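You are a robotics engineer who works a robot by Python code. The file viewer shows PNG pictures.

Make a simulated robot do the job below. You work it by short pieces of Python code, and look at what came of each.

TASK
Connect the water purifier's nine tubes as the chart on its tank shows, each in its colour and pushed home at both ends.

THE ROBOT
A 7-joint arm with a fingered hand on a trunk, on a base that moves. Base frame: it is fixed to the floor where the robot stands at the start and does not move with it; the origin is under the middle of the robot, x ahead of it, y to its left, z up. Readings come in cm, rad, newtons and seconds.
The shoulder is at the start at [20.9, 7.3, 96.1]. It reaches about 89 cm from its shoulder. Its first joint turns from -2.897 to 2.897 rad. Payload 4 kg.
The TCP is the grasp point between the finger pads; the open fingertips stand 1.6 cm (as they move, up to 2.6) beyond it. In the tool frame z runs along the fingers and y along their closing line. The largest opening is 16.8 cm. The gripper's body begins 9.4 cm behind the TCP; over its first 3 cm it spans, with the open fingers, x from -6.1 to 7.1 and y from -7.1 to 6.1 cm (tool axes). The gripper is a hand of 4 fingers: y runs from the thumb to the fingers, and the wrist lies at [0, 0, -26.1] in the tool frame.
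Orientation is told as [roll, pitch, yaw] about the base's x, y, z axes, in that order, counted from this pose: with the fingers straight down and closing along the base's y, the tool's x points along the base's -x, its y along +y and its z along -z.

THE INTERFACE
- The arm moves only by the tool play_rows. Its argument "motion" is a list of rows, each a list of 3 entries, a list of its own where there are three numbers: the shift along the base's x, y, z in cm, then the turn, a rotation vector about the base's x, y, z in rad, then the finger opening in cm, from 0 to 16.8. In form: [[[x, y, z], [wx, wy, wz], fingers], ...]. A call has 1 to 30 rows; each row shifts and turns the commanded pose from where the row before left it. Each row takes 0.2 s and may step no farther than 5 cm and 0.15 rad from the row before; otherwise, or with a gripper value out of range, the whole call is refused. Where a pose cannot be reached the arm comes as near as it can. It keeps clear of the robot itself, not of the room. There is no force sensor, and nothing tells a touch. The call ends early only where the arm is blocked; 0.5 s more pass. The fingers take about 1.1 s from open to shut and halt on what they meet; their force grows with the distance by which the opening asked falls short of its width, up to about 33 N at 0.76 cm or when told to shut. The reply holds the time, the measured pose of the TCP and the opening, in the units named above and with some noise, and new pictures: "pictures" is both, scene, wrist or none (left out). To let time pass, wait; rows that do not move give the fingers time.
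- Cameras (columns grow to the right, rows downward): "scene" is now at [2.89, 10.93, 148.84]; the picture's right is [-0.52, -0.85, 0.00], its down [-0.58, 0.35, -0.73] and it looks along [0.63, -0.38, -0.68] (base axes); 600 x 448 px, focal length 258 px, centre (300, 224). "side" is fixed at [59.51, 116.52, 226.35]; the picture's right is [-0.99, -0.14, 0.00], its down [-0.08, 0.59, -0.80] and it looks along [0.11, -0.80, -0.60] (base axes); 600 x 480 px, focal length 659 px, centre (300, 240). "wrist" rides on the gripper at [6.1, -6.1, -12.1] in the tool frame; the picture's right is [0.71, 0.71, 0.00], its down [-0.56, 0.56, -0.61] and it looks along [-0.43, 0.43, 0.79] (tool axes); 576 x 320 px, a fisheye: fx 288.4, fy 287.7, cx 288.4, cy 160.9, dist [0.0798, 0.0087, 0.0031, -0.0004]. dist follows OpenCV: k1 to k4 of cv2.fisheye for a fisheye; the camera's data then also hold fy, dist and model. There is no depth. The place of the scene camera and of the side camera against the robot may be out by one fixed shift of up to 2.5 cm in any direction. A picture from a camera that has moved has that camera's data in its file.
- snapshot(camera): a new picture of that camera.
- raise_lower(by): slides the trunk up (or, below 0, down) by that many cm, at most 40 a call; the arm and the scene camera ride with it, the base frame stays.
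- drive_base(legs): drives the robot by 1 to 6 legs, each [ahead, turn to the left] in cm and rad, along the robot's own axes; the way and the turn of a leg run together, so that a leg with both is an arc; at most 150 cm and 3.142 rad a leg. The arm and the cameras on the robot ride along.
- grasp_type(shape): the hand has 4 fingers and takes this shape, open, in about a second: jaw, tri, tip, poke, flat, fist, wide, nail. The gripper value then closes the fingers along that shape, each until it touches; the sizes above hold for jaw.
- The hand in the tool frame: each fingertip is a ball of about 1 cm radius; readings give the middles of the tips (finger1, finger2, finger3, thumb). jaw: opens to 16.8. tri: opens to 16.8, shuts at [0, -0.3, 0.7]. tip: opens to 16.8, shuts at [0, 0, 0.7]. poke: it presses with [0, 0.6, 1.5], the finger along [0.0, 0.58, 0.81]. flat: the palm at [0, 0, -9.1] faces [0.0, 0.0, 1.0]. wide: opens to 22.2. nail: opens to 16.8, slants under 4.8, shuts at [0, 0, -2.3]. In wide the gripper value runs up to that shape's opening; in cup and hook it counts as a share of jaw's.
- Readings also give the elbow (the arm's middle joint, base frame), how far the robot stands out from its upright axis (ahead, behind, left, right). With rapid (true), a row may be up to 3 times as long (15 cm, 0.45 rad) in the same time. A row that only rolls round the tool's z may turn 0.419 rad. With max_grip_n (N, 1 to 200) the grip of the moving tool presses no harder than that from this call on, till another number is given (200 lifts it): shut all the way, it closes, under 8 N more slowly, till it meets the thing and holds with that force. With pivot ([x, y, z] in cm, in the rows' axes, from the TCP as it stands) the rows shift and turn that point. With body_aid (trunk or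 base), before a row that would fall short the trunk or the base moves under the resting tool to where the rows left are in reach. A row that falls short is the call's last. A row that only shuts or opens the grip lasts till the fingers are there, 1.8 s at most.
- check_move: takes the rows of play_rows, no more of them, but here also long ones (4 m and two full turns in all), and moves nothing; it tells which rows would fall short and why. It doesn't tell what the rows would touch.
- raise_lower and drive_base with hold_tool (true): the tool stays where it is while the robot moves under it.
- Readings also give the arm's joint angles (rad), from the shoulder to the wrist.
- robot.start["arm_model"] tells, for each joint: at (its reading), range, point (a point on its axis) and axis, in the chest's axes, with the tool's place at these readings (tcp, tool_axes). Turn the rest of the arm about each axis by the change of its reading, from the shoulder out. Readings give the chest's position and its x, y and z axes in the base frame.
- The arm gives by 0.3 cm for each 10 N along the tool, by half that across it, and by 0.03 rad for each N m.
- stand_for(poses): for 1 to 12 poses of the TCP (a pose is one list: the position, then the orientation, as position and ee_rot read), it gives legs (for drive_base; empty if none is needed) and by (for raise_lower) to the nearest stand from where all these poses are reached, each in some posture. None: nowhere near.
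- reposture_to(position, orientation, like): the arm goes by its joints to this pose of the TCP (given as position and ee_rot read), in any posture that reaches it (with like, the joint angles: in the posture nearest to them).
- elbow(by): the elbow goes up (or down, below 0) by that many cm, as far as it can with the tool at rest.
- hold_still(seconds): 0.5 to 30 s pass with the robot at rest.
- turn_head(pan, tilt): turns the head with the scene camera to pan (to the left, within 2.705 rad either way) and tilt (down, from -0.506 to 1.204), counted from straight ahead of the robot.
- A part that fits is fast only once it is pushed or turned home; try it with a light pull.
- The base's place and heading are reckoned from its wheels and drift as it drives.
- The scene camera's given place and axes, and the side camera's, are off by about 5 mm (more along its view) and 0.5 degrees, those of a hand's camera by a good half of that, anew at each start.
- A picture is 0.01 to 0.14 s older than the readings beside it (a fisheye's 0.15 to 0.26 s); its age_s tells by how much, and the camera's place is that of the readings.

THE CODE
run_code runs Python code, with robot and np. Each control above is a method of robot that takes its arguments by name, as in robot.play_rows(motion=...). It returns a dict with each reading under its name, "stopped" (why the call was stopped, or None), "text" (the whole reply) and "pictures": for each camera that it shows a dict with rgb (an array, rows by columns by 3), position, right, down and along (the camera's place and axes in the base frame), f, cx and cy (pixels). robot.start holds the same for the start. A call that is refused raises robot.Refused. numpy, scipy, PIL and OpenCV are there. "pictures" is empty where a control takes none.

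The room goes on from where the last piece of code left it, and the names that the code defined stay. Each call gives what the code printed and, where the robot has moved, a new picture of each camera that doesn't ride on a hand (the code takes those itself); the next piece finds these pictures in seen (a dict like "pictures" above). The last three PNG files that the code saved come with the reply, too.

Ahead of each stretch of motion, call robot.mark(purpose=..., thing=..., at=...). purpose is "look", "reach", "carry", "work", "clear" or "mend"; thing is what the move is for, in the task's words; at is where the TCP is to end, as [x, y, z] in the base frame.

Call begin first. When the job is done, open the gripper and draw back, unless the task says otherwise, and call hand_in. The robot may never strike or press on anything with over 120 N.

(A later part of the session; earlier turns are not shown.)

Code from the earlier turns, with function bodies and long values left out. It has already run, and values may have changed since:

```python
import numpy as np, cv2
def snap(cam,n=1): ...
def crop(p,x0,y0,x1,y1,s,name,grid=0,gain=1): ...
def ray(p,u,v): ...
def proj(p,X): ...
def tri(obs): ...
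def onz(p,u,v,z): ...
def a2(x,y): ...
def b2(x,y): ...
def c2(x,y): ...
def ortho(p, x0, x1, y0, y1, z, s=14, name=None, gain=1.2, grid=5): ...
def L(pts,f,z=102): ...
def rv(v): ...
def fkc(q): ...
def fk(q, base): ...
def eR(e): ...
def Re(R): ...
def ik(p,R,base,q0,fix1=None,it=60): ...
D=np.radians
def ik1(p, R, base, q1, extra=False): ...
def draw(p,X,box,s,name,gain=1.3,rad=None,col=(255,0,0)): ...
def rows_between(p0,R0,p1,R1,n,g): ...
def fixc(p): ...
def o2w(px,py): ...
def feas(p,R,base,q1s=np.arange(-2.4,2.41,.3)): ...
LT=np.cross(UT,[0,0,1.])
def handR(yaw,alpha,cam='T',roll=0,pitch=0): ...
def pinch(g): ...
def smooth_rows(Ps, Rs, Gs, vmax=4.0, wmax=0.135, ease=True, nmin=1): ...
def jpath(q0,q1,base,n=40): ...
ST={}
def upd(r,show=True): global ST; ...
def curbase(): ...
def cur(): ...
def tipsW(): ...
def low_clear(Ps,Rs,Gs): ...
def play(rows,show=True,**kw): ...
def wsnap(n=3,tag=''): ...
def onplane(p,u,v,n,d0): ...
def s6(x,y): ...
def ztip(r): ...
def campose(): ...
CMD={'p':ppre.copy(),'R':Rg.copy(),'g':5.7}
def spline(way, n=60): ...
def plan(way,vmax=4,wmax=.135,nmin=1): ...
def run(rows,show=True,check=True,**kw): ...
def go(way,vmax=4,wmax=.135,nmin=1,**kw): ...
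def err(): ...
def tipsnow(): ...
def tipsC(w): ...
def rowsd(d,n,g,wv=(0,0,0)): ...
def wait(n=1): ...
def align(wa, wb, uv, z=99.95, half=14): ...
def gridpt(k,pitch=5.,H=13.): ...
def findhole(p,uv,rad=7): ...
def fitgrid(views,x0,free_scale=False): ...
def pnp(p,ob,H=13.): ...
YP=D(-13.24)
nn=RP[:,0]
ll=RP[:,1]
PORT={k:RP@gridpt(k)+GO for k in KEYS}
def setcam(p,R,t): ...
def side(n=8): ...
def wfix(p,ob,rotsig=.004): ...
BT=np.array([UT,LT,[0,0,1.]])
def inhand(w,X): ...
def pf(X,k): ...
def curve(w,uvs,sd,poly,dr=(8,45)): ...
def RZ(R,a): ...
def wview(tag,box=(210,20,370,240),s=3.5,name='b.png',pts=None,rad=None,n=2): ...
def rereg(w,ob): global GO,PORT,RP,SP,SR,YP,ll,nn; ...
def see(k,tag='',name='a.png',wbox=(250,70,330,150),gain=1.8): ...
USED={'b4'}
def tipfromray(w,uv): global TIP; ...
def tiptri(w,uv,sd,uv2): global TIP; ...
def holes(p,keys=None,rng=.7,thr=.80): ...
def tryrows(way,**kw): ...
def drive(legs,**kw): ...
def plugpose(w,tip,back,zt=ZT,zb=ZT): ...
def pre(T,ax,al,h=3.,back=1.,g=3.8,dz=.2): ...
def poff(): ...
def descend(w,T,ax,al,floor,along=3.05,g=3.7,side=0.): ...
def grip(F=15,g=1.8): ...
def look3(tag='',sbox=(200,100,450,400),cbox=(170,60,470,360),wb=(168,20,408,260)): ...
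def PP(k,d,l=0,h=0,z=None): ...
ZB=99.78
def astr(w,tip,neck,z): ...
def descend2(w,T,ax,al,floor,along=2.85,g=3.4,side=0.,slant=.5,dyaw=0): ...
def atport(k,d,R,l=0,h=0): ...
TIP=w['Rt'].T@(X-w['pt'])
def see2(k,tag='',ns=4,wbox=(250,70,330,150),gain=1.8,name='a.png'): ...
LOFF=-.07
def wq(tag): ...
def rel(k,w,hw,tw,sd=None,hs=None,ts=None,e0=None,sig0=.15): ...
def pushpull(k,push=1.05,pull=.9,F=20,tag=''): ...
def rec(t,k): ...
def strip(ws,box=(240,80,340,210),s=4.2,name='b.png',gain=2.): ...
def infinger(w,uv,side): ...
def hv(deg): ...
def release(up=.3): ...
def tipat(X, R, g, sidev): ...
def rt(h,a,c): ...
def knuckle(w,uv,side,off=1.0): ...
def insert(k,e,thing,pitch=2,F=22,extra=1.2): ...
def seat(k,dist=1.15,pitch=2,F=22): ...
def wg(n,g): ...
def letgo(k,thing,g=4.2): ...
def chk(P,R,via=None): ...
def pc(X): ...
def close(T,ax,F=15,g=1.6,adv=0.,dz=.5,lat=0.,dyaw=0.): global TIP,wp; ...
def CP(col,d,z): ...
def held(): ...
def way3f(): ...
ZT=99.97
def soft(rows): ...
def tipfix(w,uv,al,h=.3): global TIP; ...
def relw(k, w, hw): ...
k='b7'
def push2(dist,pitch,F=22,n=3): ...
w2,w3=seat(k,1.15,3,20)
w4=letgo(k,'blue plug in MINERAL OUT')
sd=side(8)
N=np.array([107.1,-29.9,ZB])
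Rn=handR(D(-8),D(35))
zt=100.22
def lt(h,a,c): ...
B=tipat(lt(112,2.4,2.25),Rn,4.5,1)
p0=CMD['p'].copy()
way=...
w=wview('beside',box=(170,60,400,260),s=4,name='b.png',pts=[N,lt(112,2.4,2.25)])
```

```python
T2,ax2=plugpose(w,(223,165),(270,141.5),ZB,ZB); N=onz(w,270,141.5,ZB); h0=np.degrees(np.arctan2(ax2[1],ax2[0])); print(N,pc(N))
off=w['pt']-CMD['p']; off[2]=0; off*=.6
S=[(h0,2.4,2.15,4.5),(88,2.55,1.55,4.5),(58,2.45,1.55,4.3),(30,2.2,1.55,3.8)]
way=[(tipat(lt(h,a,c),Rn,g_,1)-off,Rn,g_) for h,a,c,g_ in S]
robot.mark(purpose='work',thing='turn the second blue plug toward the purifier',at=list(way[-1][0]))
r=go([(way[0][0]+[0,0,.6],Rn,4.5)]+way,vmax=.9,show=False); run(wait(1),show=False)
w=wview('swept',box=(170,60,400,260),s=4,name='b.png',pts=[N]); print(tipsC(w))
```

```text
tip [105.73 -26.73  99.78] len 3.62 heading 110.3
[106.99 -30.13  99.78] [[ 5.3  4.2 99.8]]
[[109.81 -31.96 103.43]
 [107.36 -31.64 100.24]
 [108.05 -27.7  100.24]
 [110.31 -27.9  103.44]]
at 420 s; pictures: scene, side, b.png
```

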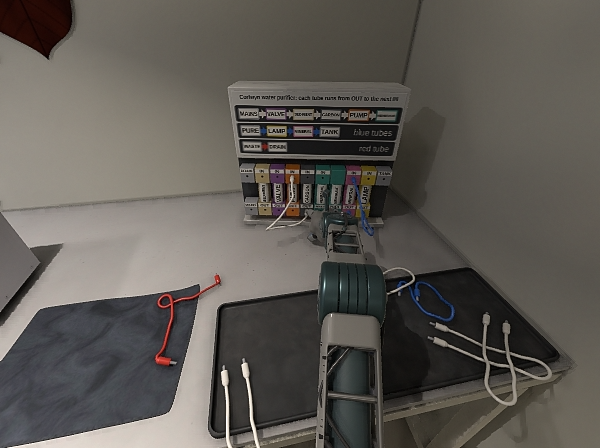

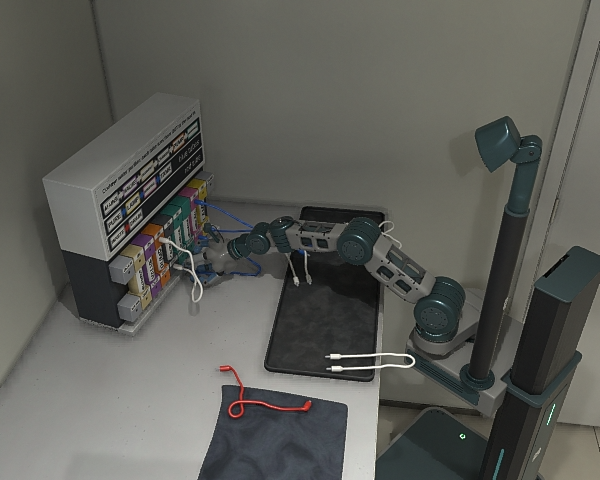

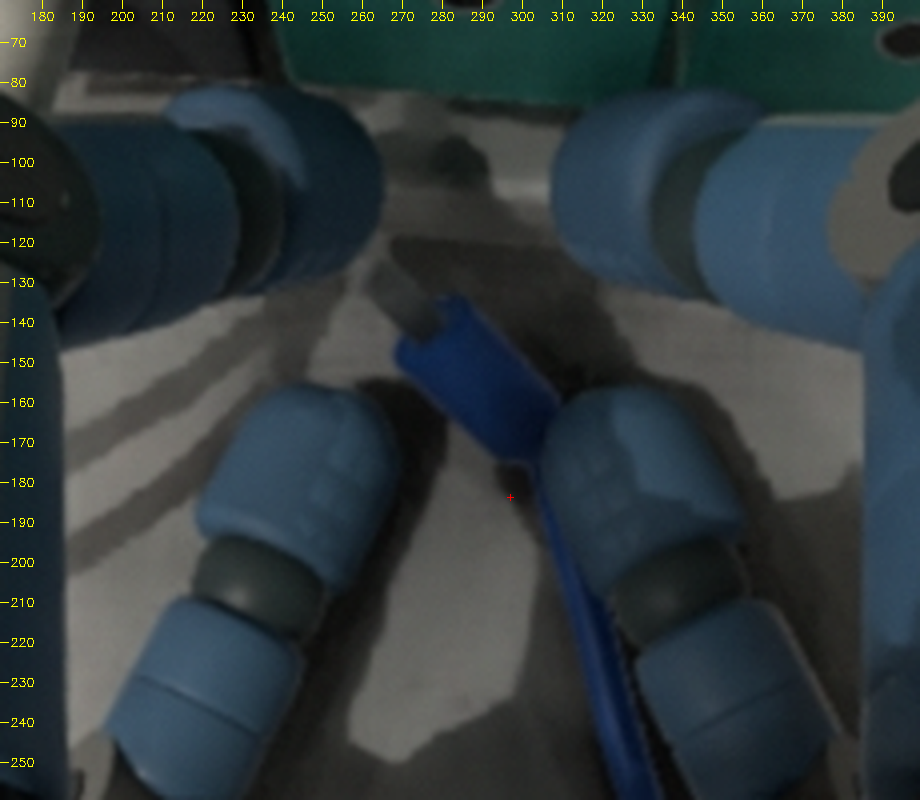

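```python
import inspect
print({k:v.round(1).tolist() for k,v in PORT.items()}); print(np.degrees(YP),CMD,LOFF,ZT,ZB)
print({k:v for k,v in ST.items() if k not in('pictures','text')})
```

```text
{'t0': [117.2, -5.5, 119.0], 't1': [116.1, -10.4, 119.0], 't2': [114.9, -15.3, 119.0], 't3': [113.7, -20.1, 119.0], 't4': [112.6, -25.0, 119.0], 't5': [111.4, -29.8, 119.0], 't7': [109.0, -39.6, 119.0], 't8': [107.9, -44.4, 119.0], 't9': [106.7, -49.3, 119.0], 'b0': [117.2, -5.5, 106.0], 'b1': [116.1, -10.4, 106.0], 'b2': [114.9, -15.3, 106.0], 'b3': [113.7, -20.1, 106.0], 'b4': [112.6, -25.0, 106.0], 'b5': [111.4, -29.8, 106.0], 'b6': [110.2, -34.7, 106.0], 'b7': [109.0, -39.6, 106.0], 'b8': [107.9, -44.4, 106.0]}
-13.563859487387509 {'p': array([108.33, -29.6 , 102.24]), 'R': array([[ 0.3 , -0.5 ,  0.81],
       [-0.76, -0.64, -0.11],
       [ 0.58, -0.58, -0.57]]), 'g': 3.8} -0.07 99.97 99.78
{'stopped': None, 't': 420.2, 'position': [108.29, -29.74, 102.37], 'ee_rot': [-0.793, 0.617, 1.953], 'gripper_width': 3.78, 'shape': 'jaw', 'fingertips': [[2.82, 0.0, 0.75], [-0.01, 2.87, 0.55], [-2.78, -0.02, 0.67], [-0.09, -2.87, 0.7]], 'joint angles': [-1.452, 1.107, 0.901, 1.044, -0.134, 0.239, 2.297], 'elbow': [60.07, -19.59, 124.14], "joints allow a turn about the tool's z of": [0.698, -5.236], 'trunk travel left (down, up)': [-58.9, 0.1], 'robot x, y, heading': [22.26, -21.52, -0.643], 'stands out': [77.7, 26.4, 50.2, 26.7], 'chest position': [21.98, -21.38, 110.84], 'chest axes': [[0.8011, -0.5986, 0.0001], [0.5986, 0.8011, -0.0001], [0.0, 0.0002, 1.0]], 'head pan, tilt': [0.449, 0.62]}
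at 420 s; pictures: none, as the robot has not moved
```

```python
sc=snap('scene',2); sd=side(6); w=wsnap(2,'now')
crop(sd,100,60,500,420,2.6,'a.png',20,1.2); crop(sc,0,0,600,448,1.9,'b.png',20,1.2); draw(w,tipsC(w),(100,0,480,320),2.8,'c.png',1.5)
```

```text
at 420 s; pictures: a.png, b.png, c.png
```

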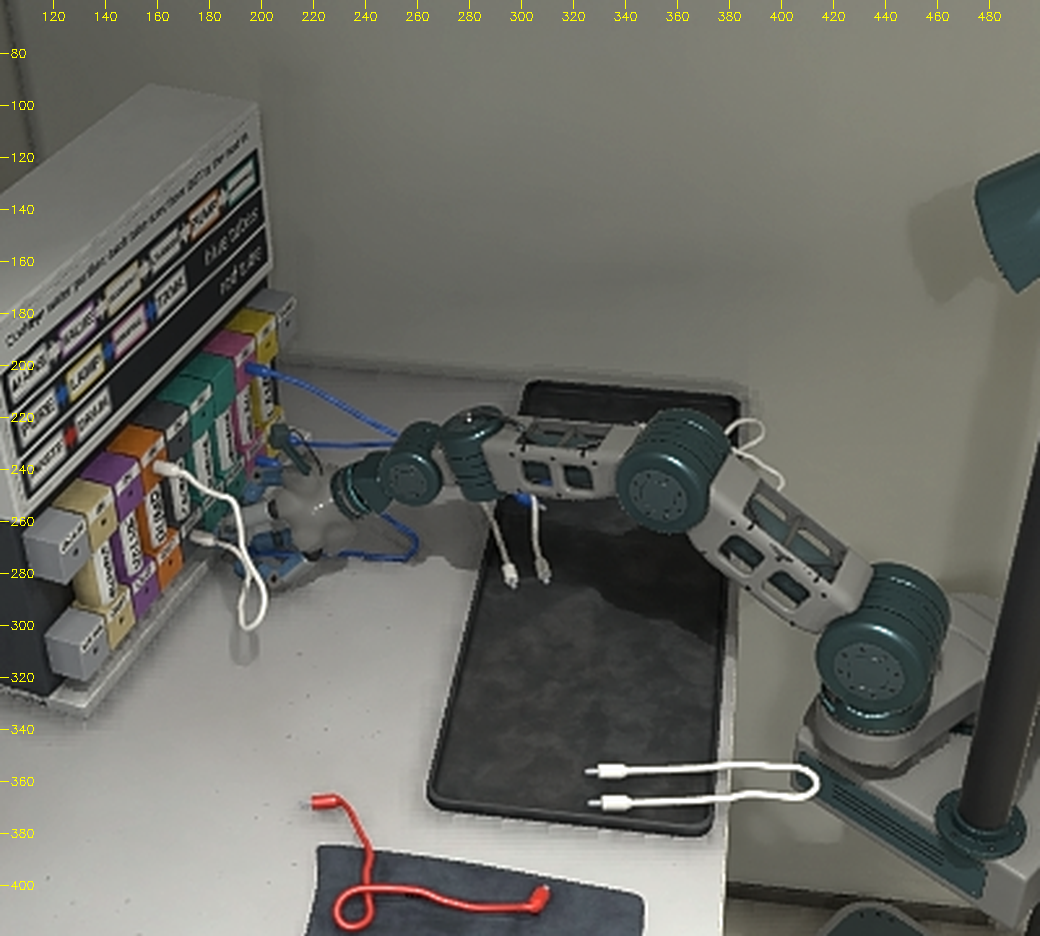

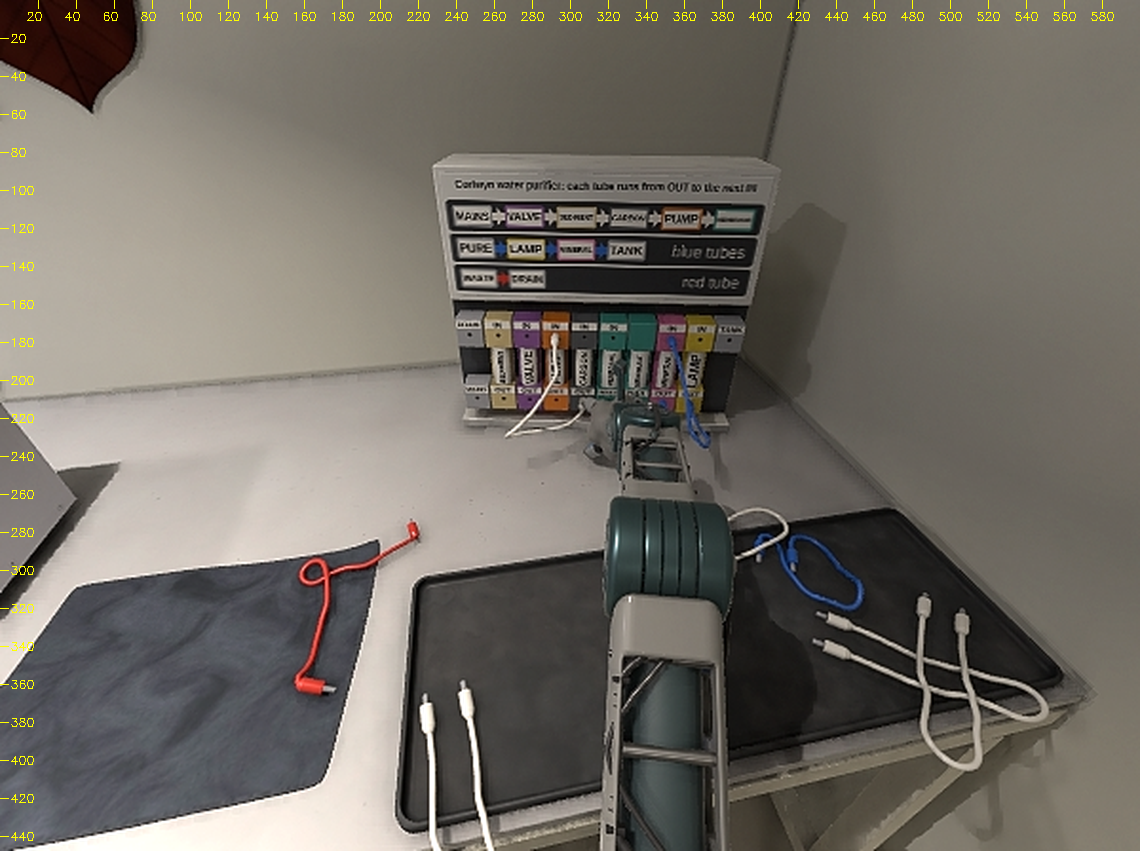

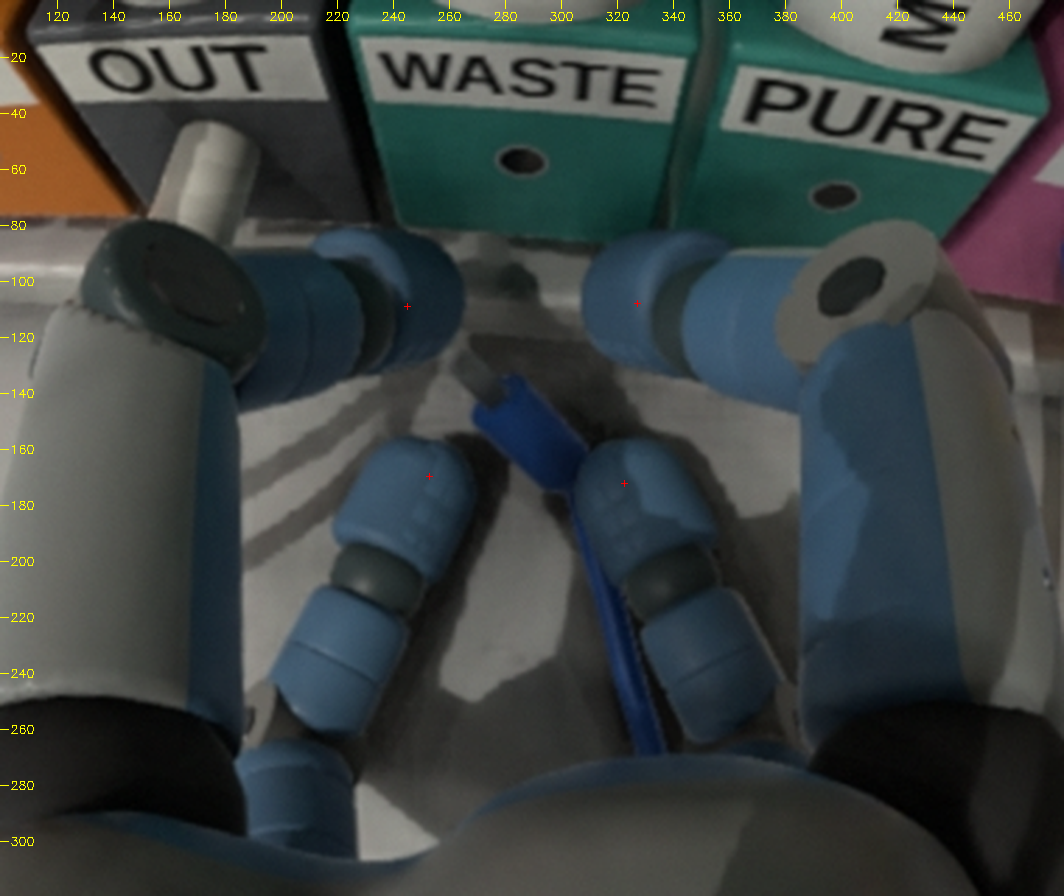

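```python
T,ax=plugpose(w,(266,129),(303,172),ZB,ZB); N=onz(w,303,172,ZB); Tb=onz(w,318,222,99.6); print(N,Tb,tipsC(w).round(2), [ (g_,(BT@pinch(g_)).round(2)) for g_ in (3.8,2.1,1.2,.6)])
tb=(N-Tb)/np.linalg.norm(N-Tb); Rg=CMD['R']; off=w['pt']-CMD['p']
G=N-1.15*tb; G[2]=100.08
pg=G-Rg@pinch(1.2)-off*[.7,.7,0]
print(pg-CMD['p'])
robot.mark(purpose='mend',thing='blue tube, free plug',at=list(pg-2.5*hv(-15)))
d=pg-CMD['p']
run(rowsd(d*[1,1,.15],2,3.4)+rowsd(d*[0,0,.45],1,2.2)+rowsd(d*[0,0,.4],1,.6)+wg(2,.6),show=False,check=False,max_grip_n=8)
w1=wq('tube'); f=np.array(ST['fingertips']); print((f@BT.T).round(2).tolist(),np.linalg.norm(f[1]-f[2]),tipsC(w1).round(2))
run(rowsd(-2.6*hv(-15)+[0,0,.15],4,.6)+wg(1,.6),show=False,check=False)
w2=wq('drawn')
run(rowsd([0,0,.35],1,3.4)+wg(2,3.4),show=False,check=False)
w=wview('open',name='c.png'); strip([w1,w2],(230,90,350,230),4)
```

```text
tip [110.69 -28.73  99.78] len 3.56 heading 31.3
[107.65 -30.58  99.78] [104.63 -31.    99.6 ] [[109.81 -31.96 103.43]
 [107.36 -31.64 100.24]
 [108.05 -27.7  100.24]
 [110.31 -27.9  103.44]] [(3.8, array([-1.98, -0.  ,  0.7 ])), (2.1, array([-1.38, -0.  ,  0.7 ])), (1.2, array([-1.06,  0.  ,  0.7 ])), (0.6, array([-0.85, -0.  ,  0.7 ]))]
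[-1.79 -1.04 -0.89]
[[0.76, -0.7, 0.53], [-1.03, -1.05, 0.59], [-1.0, 1.03, 0.58], [0.9, 0.9, 0.54]] 2.0791103866798415 [[107.23 -31.6  101.6 ]
 [106.22 -31.8  100.1 ]
 [106.51 -29.75 100.13]
 [107.54 -30.03 101.72]]
at 425 s; pictures: scene, side, c.png, b.png
```

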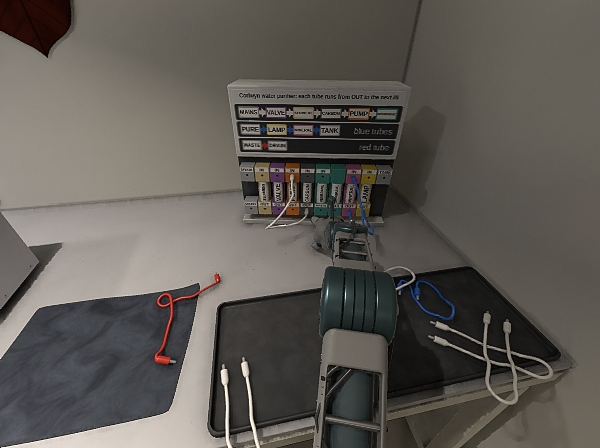

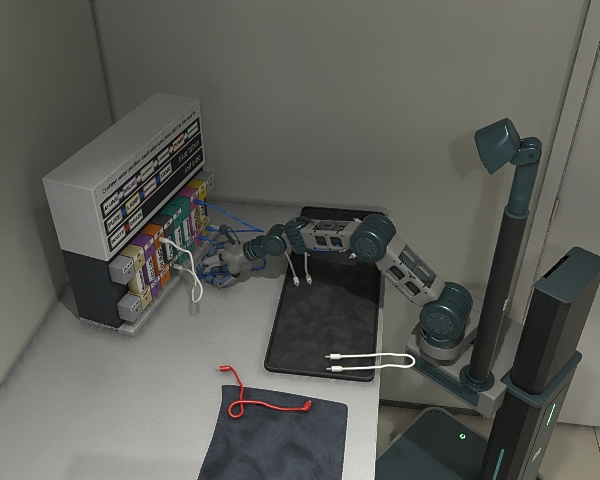

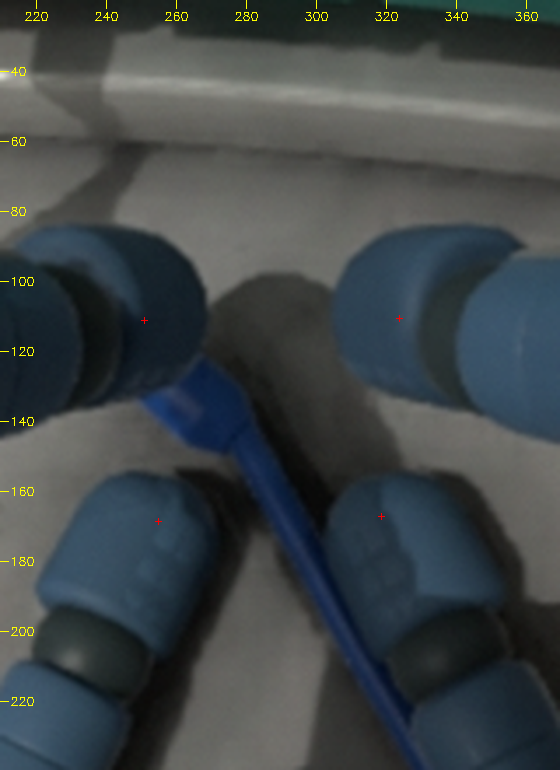

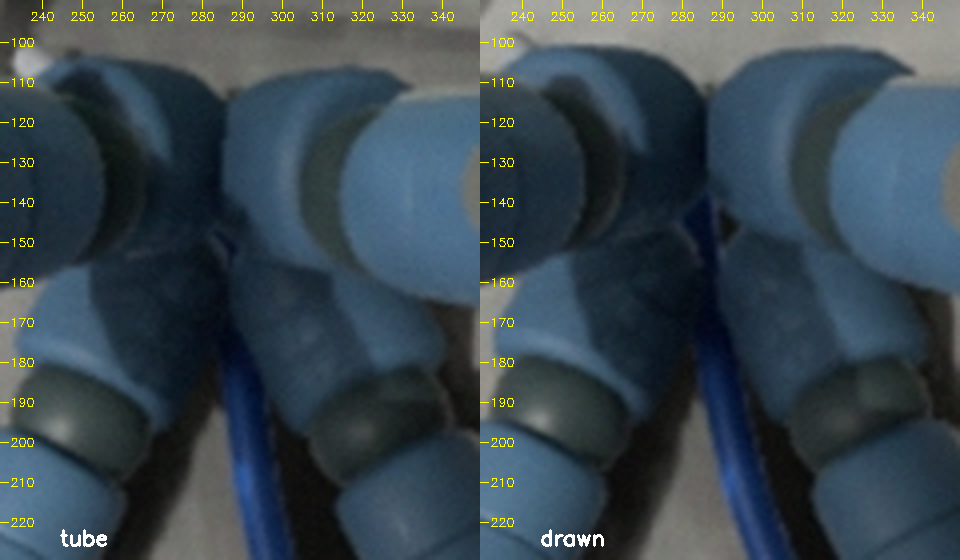

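```python
crop(w,200,70,340,210,7,'c.png',10,2.2)
N=onz(w,276,144,ZB); A=onz(w,258,127,ZB); Tb=onz(w,312,206,99.6); print(N,A,np.degrees(np.arctan2(*(A-N)[[1,0]])),np.degrees(np.arctan2(*(N-Tb)[[1,0]])),pc(N),tipsC(w).round(2))
```

```text
[104.97 -29.53  99.78] [106.23 -28.58  99.78] 37.11633040351197 21.476953171266487 [[ 5.2  6.3 99.8]] [[105.2  -32.11 103.02]
 [103.1  -31.75 100.15]
 [103.57 -28.14 100.02]
 [105.69 -28.49 103.01]]
at 425 s; pictures: c.png
```

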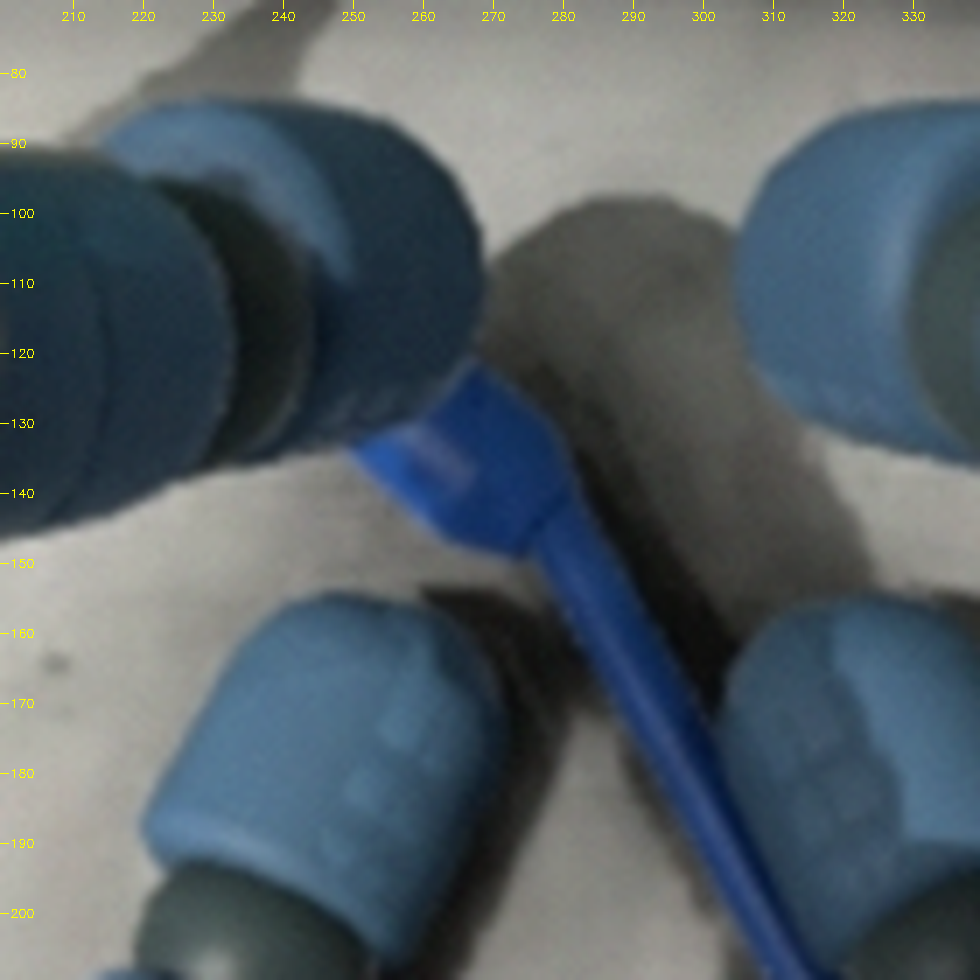

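```python
ax=hv(34); T=N+3.56*ax
robot.mark(purpose='reach',thing='blue tube, free plug',at=list(T-3*ax+[0,0,2]))
AL=35; Rg=handR(D(21),D(AL)); lv=np.array([-ax[1],ax[0],0]); G=T-3.0*ax-LOFF*lv; G[2]=99.05+.95
pg=G-Rg@pinch(2.1); off=w['pt']-CMD['p']; pg[:2]-=off[:2]*.5; pg[2]+=.27
print(pg-CMD['p'])
Rp=handR(YP,D(AL),roll=D(12)); TIP0=TIP.copy(); print(BT@TIP)
print(chk(atport('t9',.85,Rp),Rp,via=[(pg,Rg,3.4),(pg+[-4,-2,8],handR(D(5),D(AL)),3.4)]))
r=go([(pg,Rg,3.4)],vmax=1.2,wmax=.1,show=False)
w=wview('astride',name='c.png')
```

```text
[ 1.68  0.93 -0.05]
[0.45 0.   3.18]
(12, 'every row is in reach\nfingertips at the last pose, as now bent (base frame): [[104.1, -51.2, 121.2], [102.2, -50.1, 118.2], [103.0, -46.6, 119.0], [104.9, -47.7, 121.9]]')
at 427 s; pictures: scene, side, c.png
```

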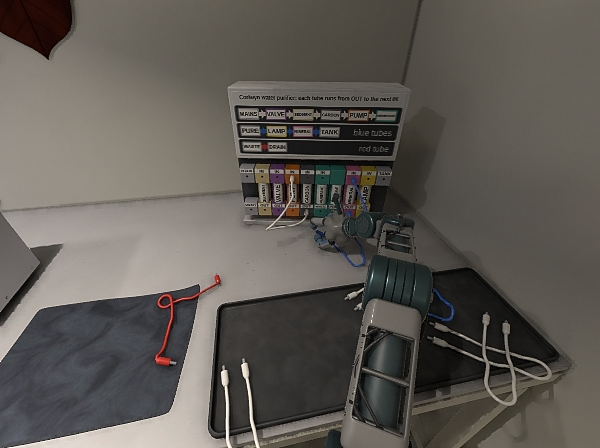

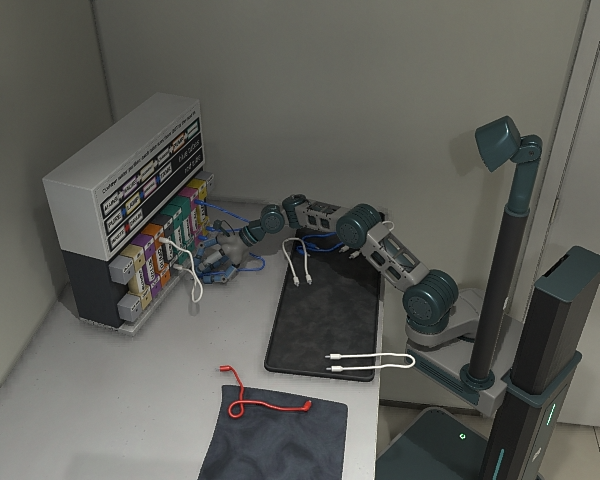

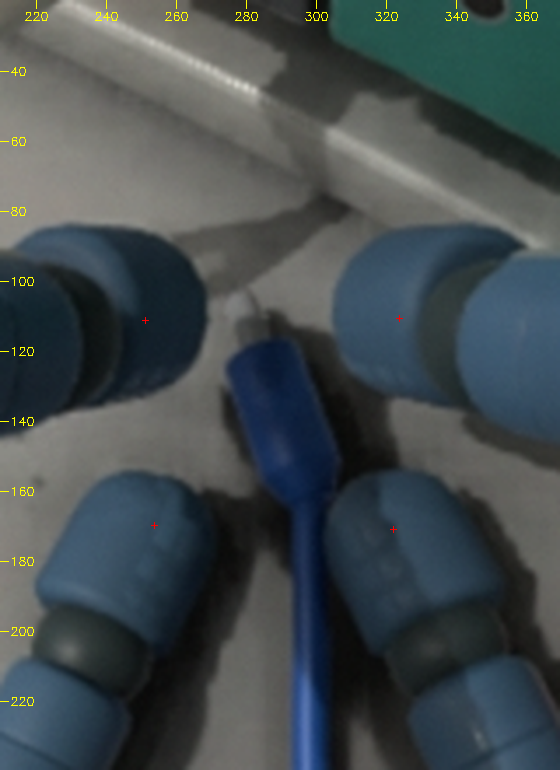

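```python
T,ax=astr(w,(278,104),(298,163),ZB); print(tipsC(w).round(2), onz(w,298,163,ZB), onz(w,288,180,ZB))
d=(onz(w,295,163,ZB)-onz(w,287.5,180,ZB))*[1,1,0]; print(d)
hr=np.array([np.sin(D(21)),-np.cos(D(21)),0])
run(rowsd(d*.3+.3*hr,1,3.6)+rowsd(d*.7-.3*hr,2,3.5)+wg(1,3.5),show=False,check=False)
w=wview('astride',name='c.png')
```

```text
tip [108.84 -27.24  99.78] len 4.07 heading 38.4
along 4.36 lat -0.73 h 0.22
[[107.75 -30.25 103.04]
 [105.62 -31.23 100.07]
 [104.32 -27.53  99.93]
 [106.43 -26.85 103.02]] [105.65 -29.77  99.78] [104.49 -29.59  99.78]
[ 1.11 -0.04  0.  ]
at 428 s; pictures: scene, side, c.png
```

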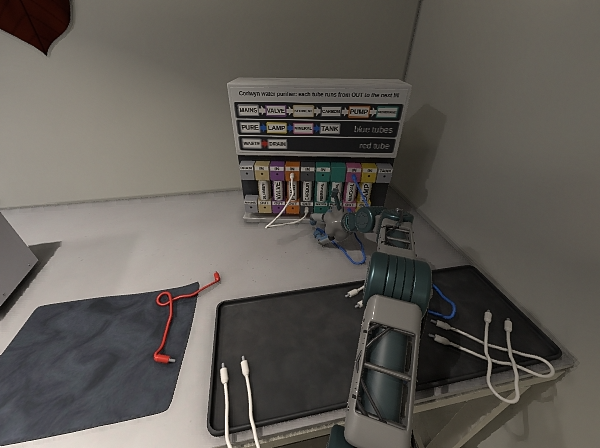

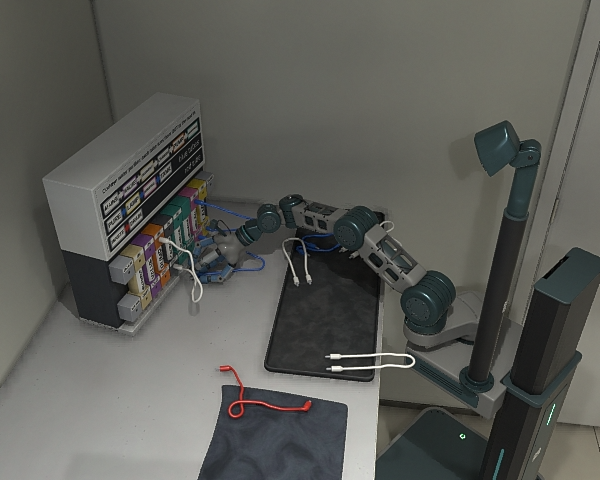

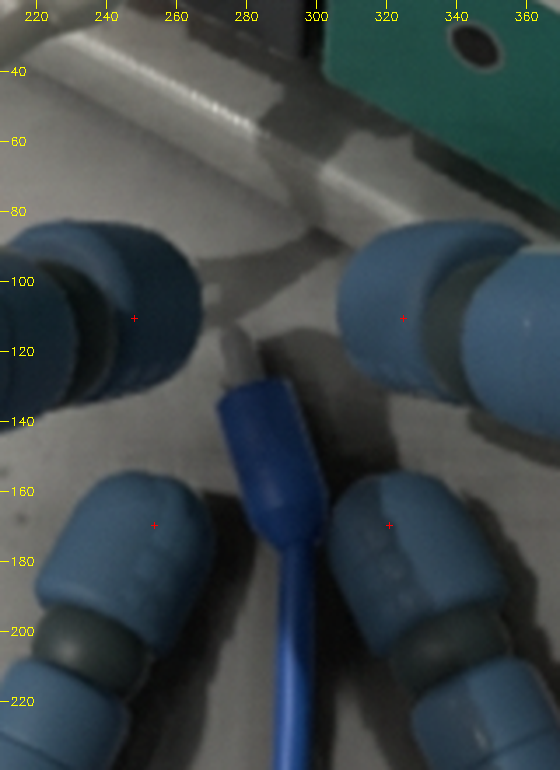

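```python
T,ax=astr(w,(276,114),(294,175),ZB); print(tipsC(w).round(2))
axh=close(T,ax,F=15,g=1.5,adv=.3,dz=.45,lat=-.1,dyaw=7)
draw(wp,[wp['pt']+wp['Rt']@TIP],(230,80,350,220),5,'c.png',2.2); held()
```

```text
tip [109.3  -27.28  99.78] len 4.05 heading 36.7
along 3.69 lat -0.32 h 0.19
[[108.92 -30.2  103.04]
 [106.82 -31.04 100.04]
 [105.48 -27.43  99.91]
 [107.5  -26.65 103.13]]
along 3.14 h 0.27 g 2.69 [[0.53, -0.5, -0.06], [-1.33, -1.26, 0.42], [-1.23, 1.22, 0.43], [0.98, 0.91, 0.21]] TIP [0.26 0.47 3.13] [279.47 115.07]
t 428.9 d 2.48 g 2.69
at 429 s; pictures: scene, side, c.png
```

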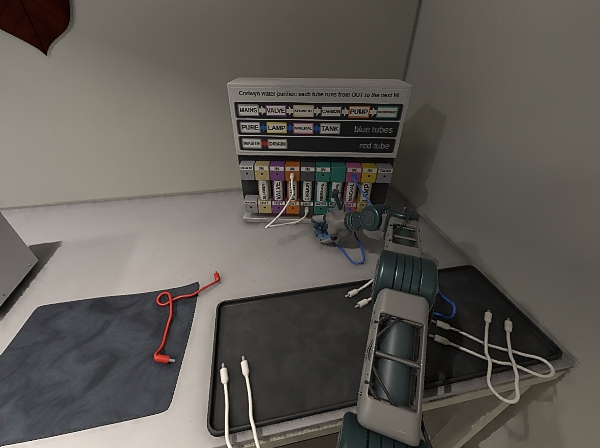

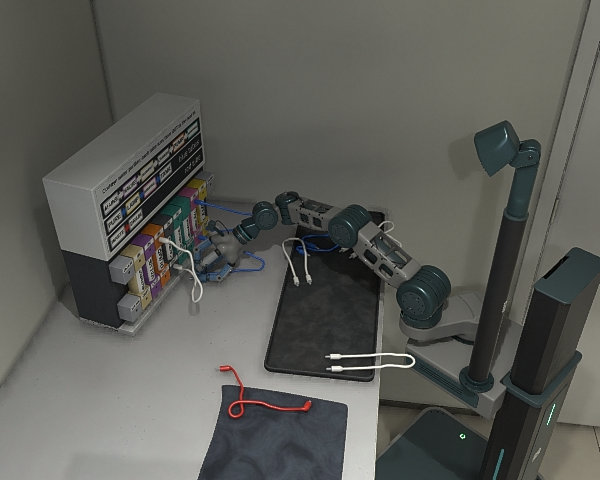

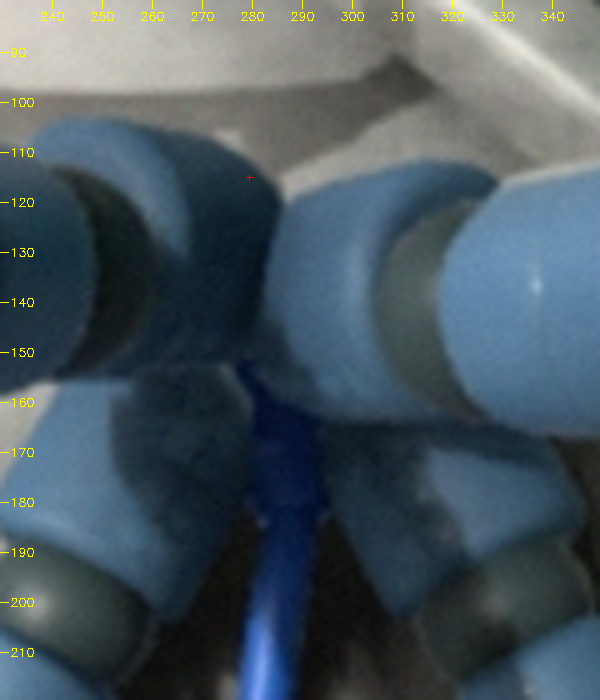

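```python
tipfix(wp,(276,108),35)
Rp=handR(YP-D(8),D(AL),roll=D(12)); g=CMD['g']
def wy(X,yaw,roll,al=None,pitch=0):
    R=handR(D(yaw),D(AL if al is None else al),roll=D(roll),pitch=D(pitch)); return (np.array(X)-R@TIP,R,CMD['g'])
X0=CMD['p']+CMD['R']@TIP; print(pc(X0))
way=[wy(CP(5.0,4.0,103),14,0),wy(CP(5.3,5,112),-10,3),wy(CP(6,5,122),-19,8),wy(CP(7.6,4.5,124),-21.5,12),wy(CP(8.85,2.8,121),-21.5,12),(atport('t9',1.1,Rp),Rp,g)]
rows=soft(plan(way,vmax=3.6,wmax=.13)); print(len(rows))
robot.mark(purpose='carry',thing='blue tube, second end to TANK',at=list(way[-1][0]))
r=run(rows,show=False); held()
w,sd=see2('t9','t9')
```

```text
TIP [0.53 0.68 3.53]
[[ 4.5  2.4 99.8]]
16
t 433.0 d 2.44 g 2.65
t9 ['t9'] res -1 tip [-1.11 -0.1  -0.06] off cmd [-0.01 -0.09 -0.05] chest [ 0.01 -0.06  0.22] g 2.65 [[0.53, -0.5, -0.06], [-1.33, -1.26, 0.42], [-1.2, 1.17, 0.41], [0.98, 0.91, 0.21]]
at 434 s; pictures: scene, side, a.png
```

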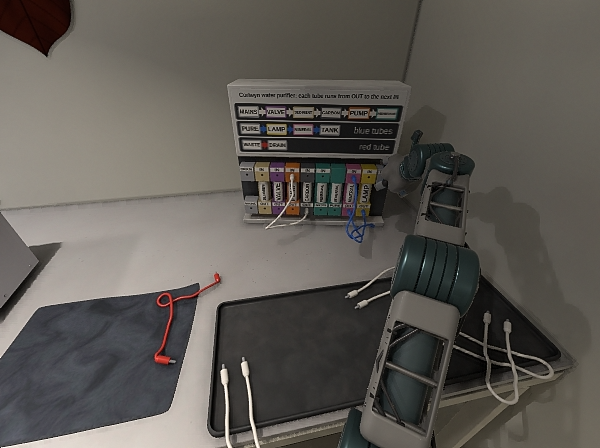

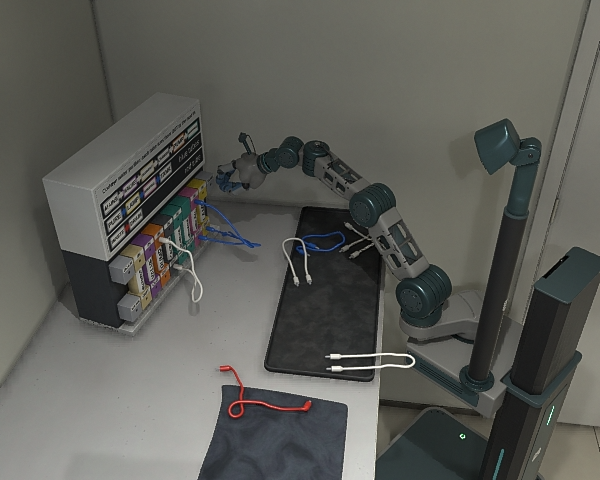

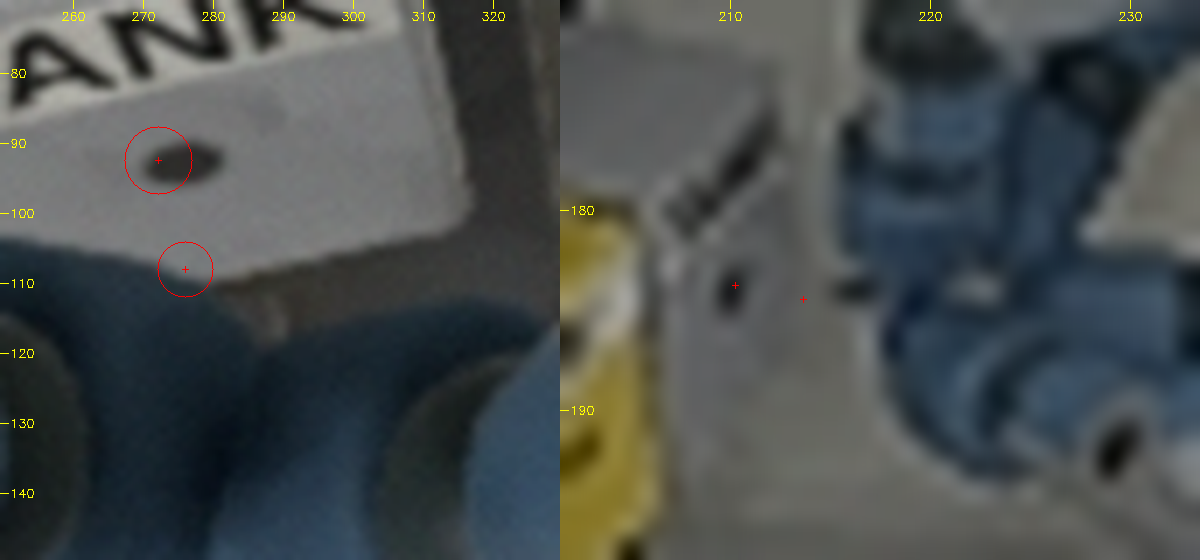

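```python
tipfix(w,(285.5,113.5),35); e0=relw('t9',w,(275.7,92.8)); e=rel('t9',w,(275.7,92.8),(285.5,113.5),sd,(210,184),(215.3,184),e0=e0)
crop(sd,180,140,300,270,7,'b.png',10,1.3); crop(w,200,60,380,320,3.5,'c.png',20,2)
```

```text
TIP [0.33 0.11 3.21]
e [-1.52 -0.4  -0.1 ]
rel [-1.58 -0.43  0.01] [ 0.1 -0.1  0.   0.7  0.7]
at 434 s; pictures: b.png, c.png
```

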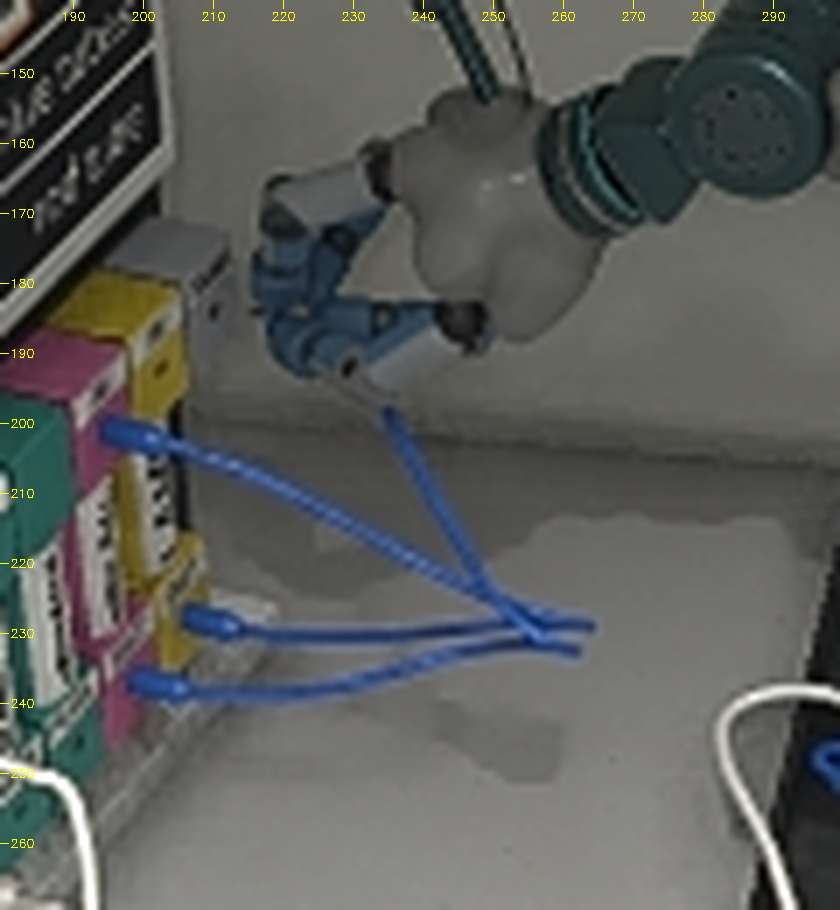

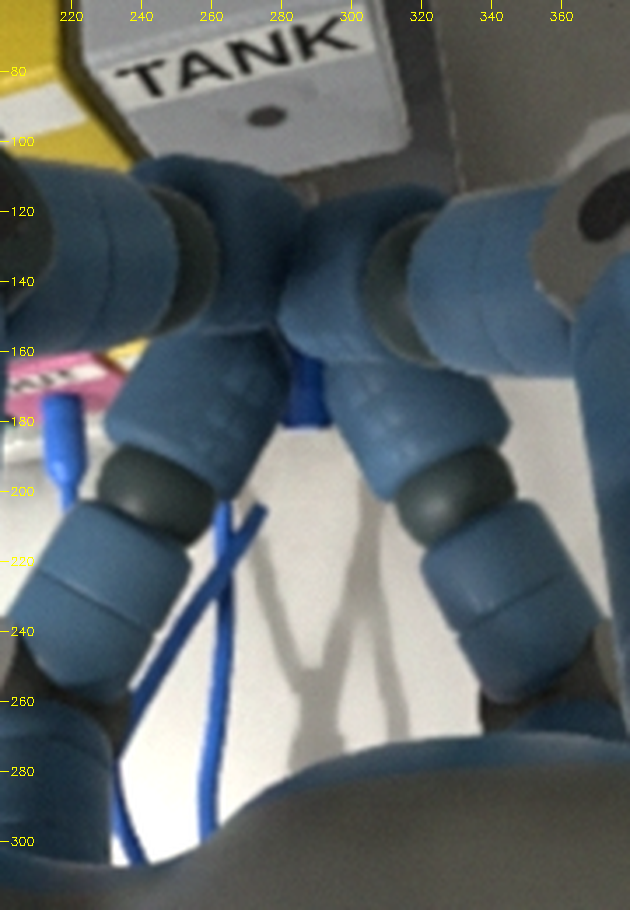

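```python
crop(w,250,150,330,240,9,'c.png',10,1.0); sc=seen['scene']; crop(sc,340,140,420,250,8,'b.png',10,1.3); crop(sd,205,170,260,220,16,'a.png',10,1.3)
```

```text
at 434 s; pictures: c.png, b.png, a.png
```

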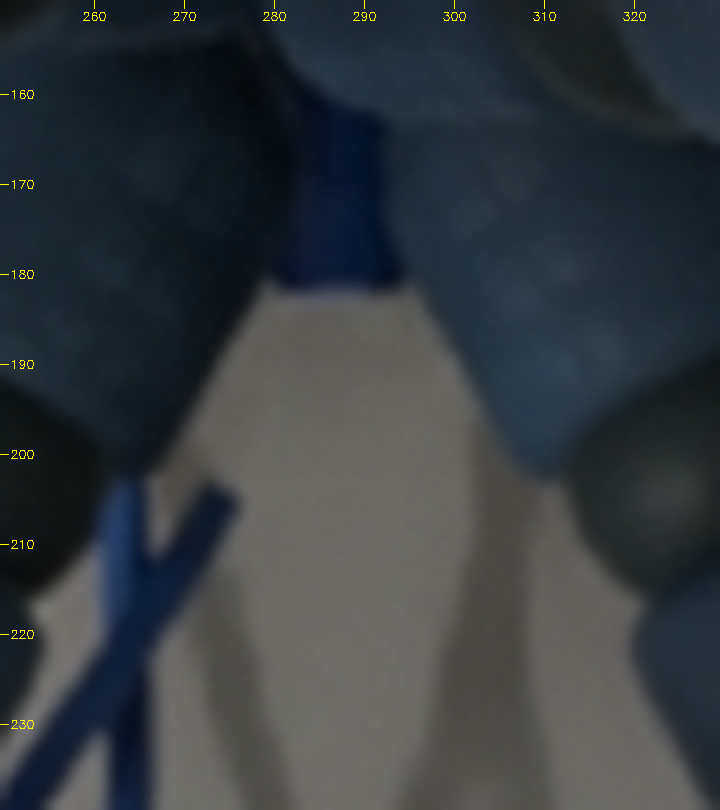

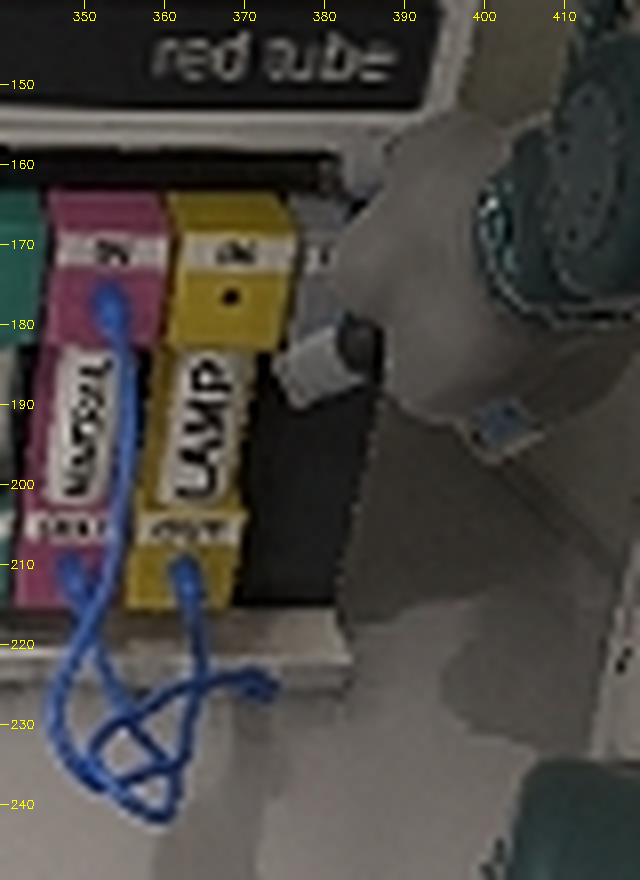

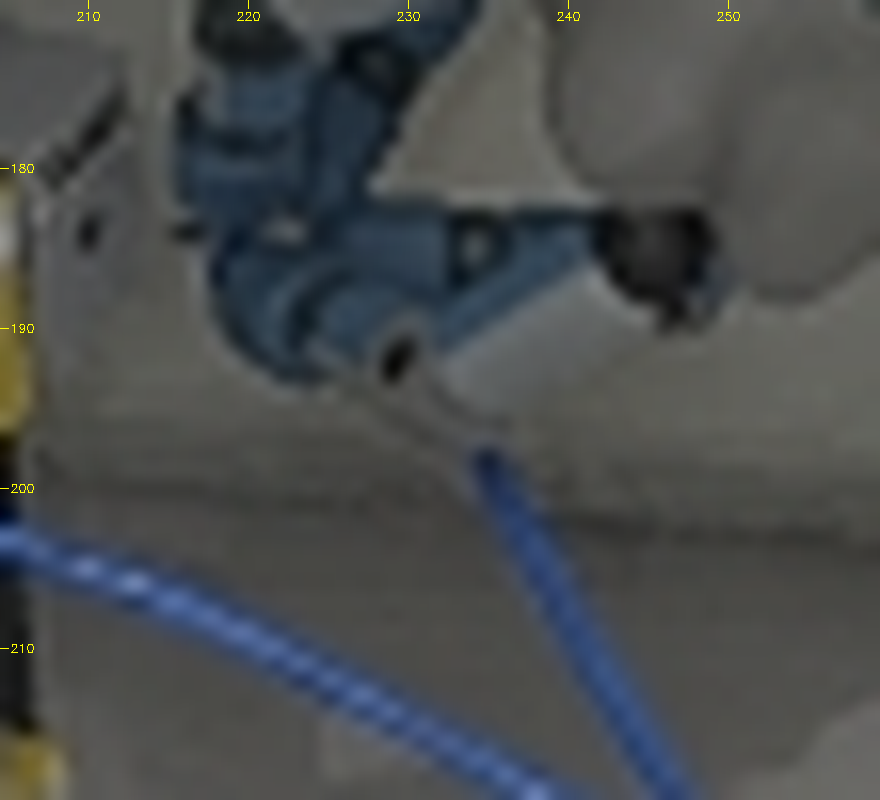

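```python
r=robot.snapshot(camera='wrist'); print({k:v for k,v in r.items() if k in('t','gripper_width','fingertips')})
w=wsnap(2,'chk'); sd=side(4); sc=snap('scene',3)
crop(w,200,60,380,320,3.5,'c.png',20,1.6); crop(sc,330,150,420,260,8,'b.png',10,1.3); crop(sd,180,160,300,280,7,'a.png',10,1.3)
```

```text
{}
at 435 s; pictures: c.png, b.png, a.png
```

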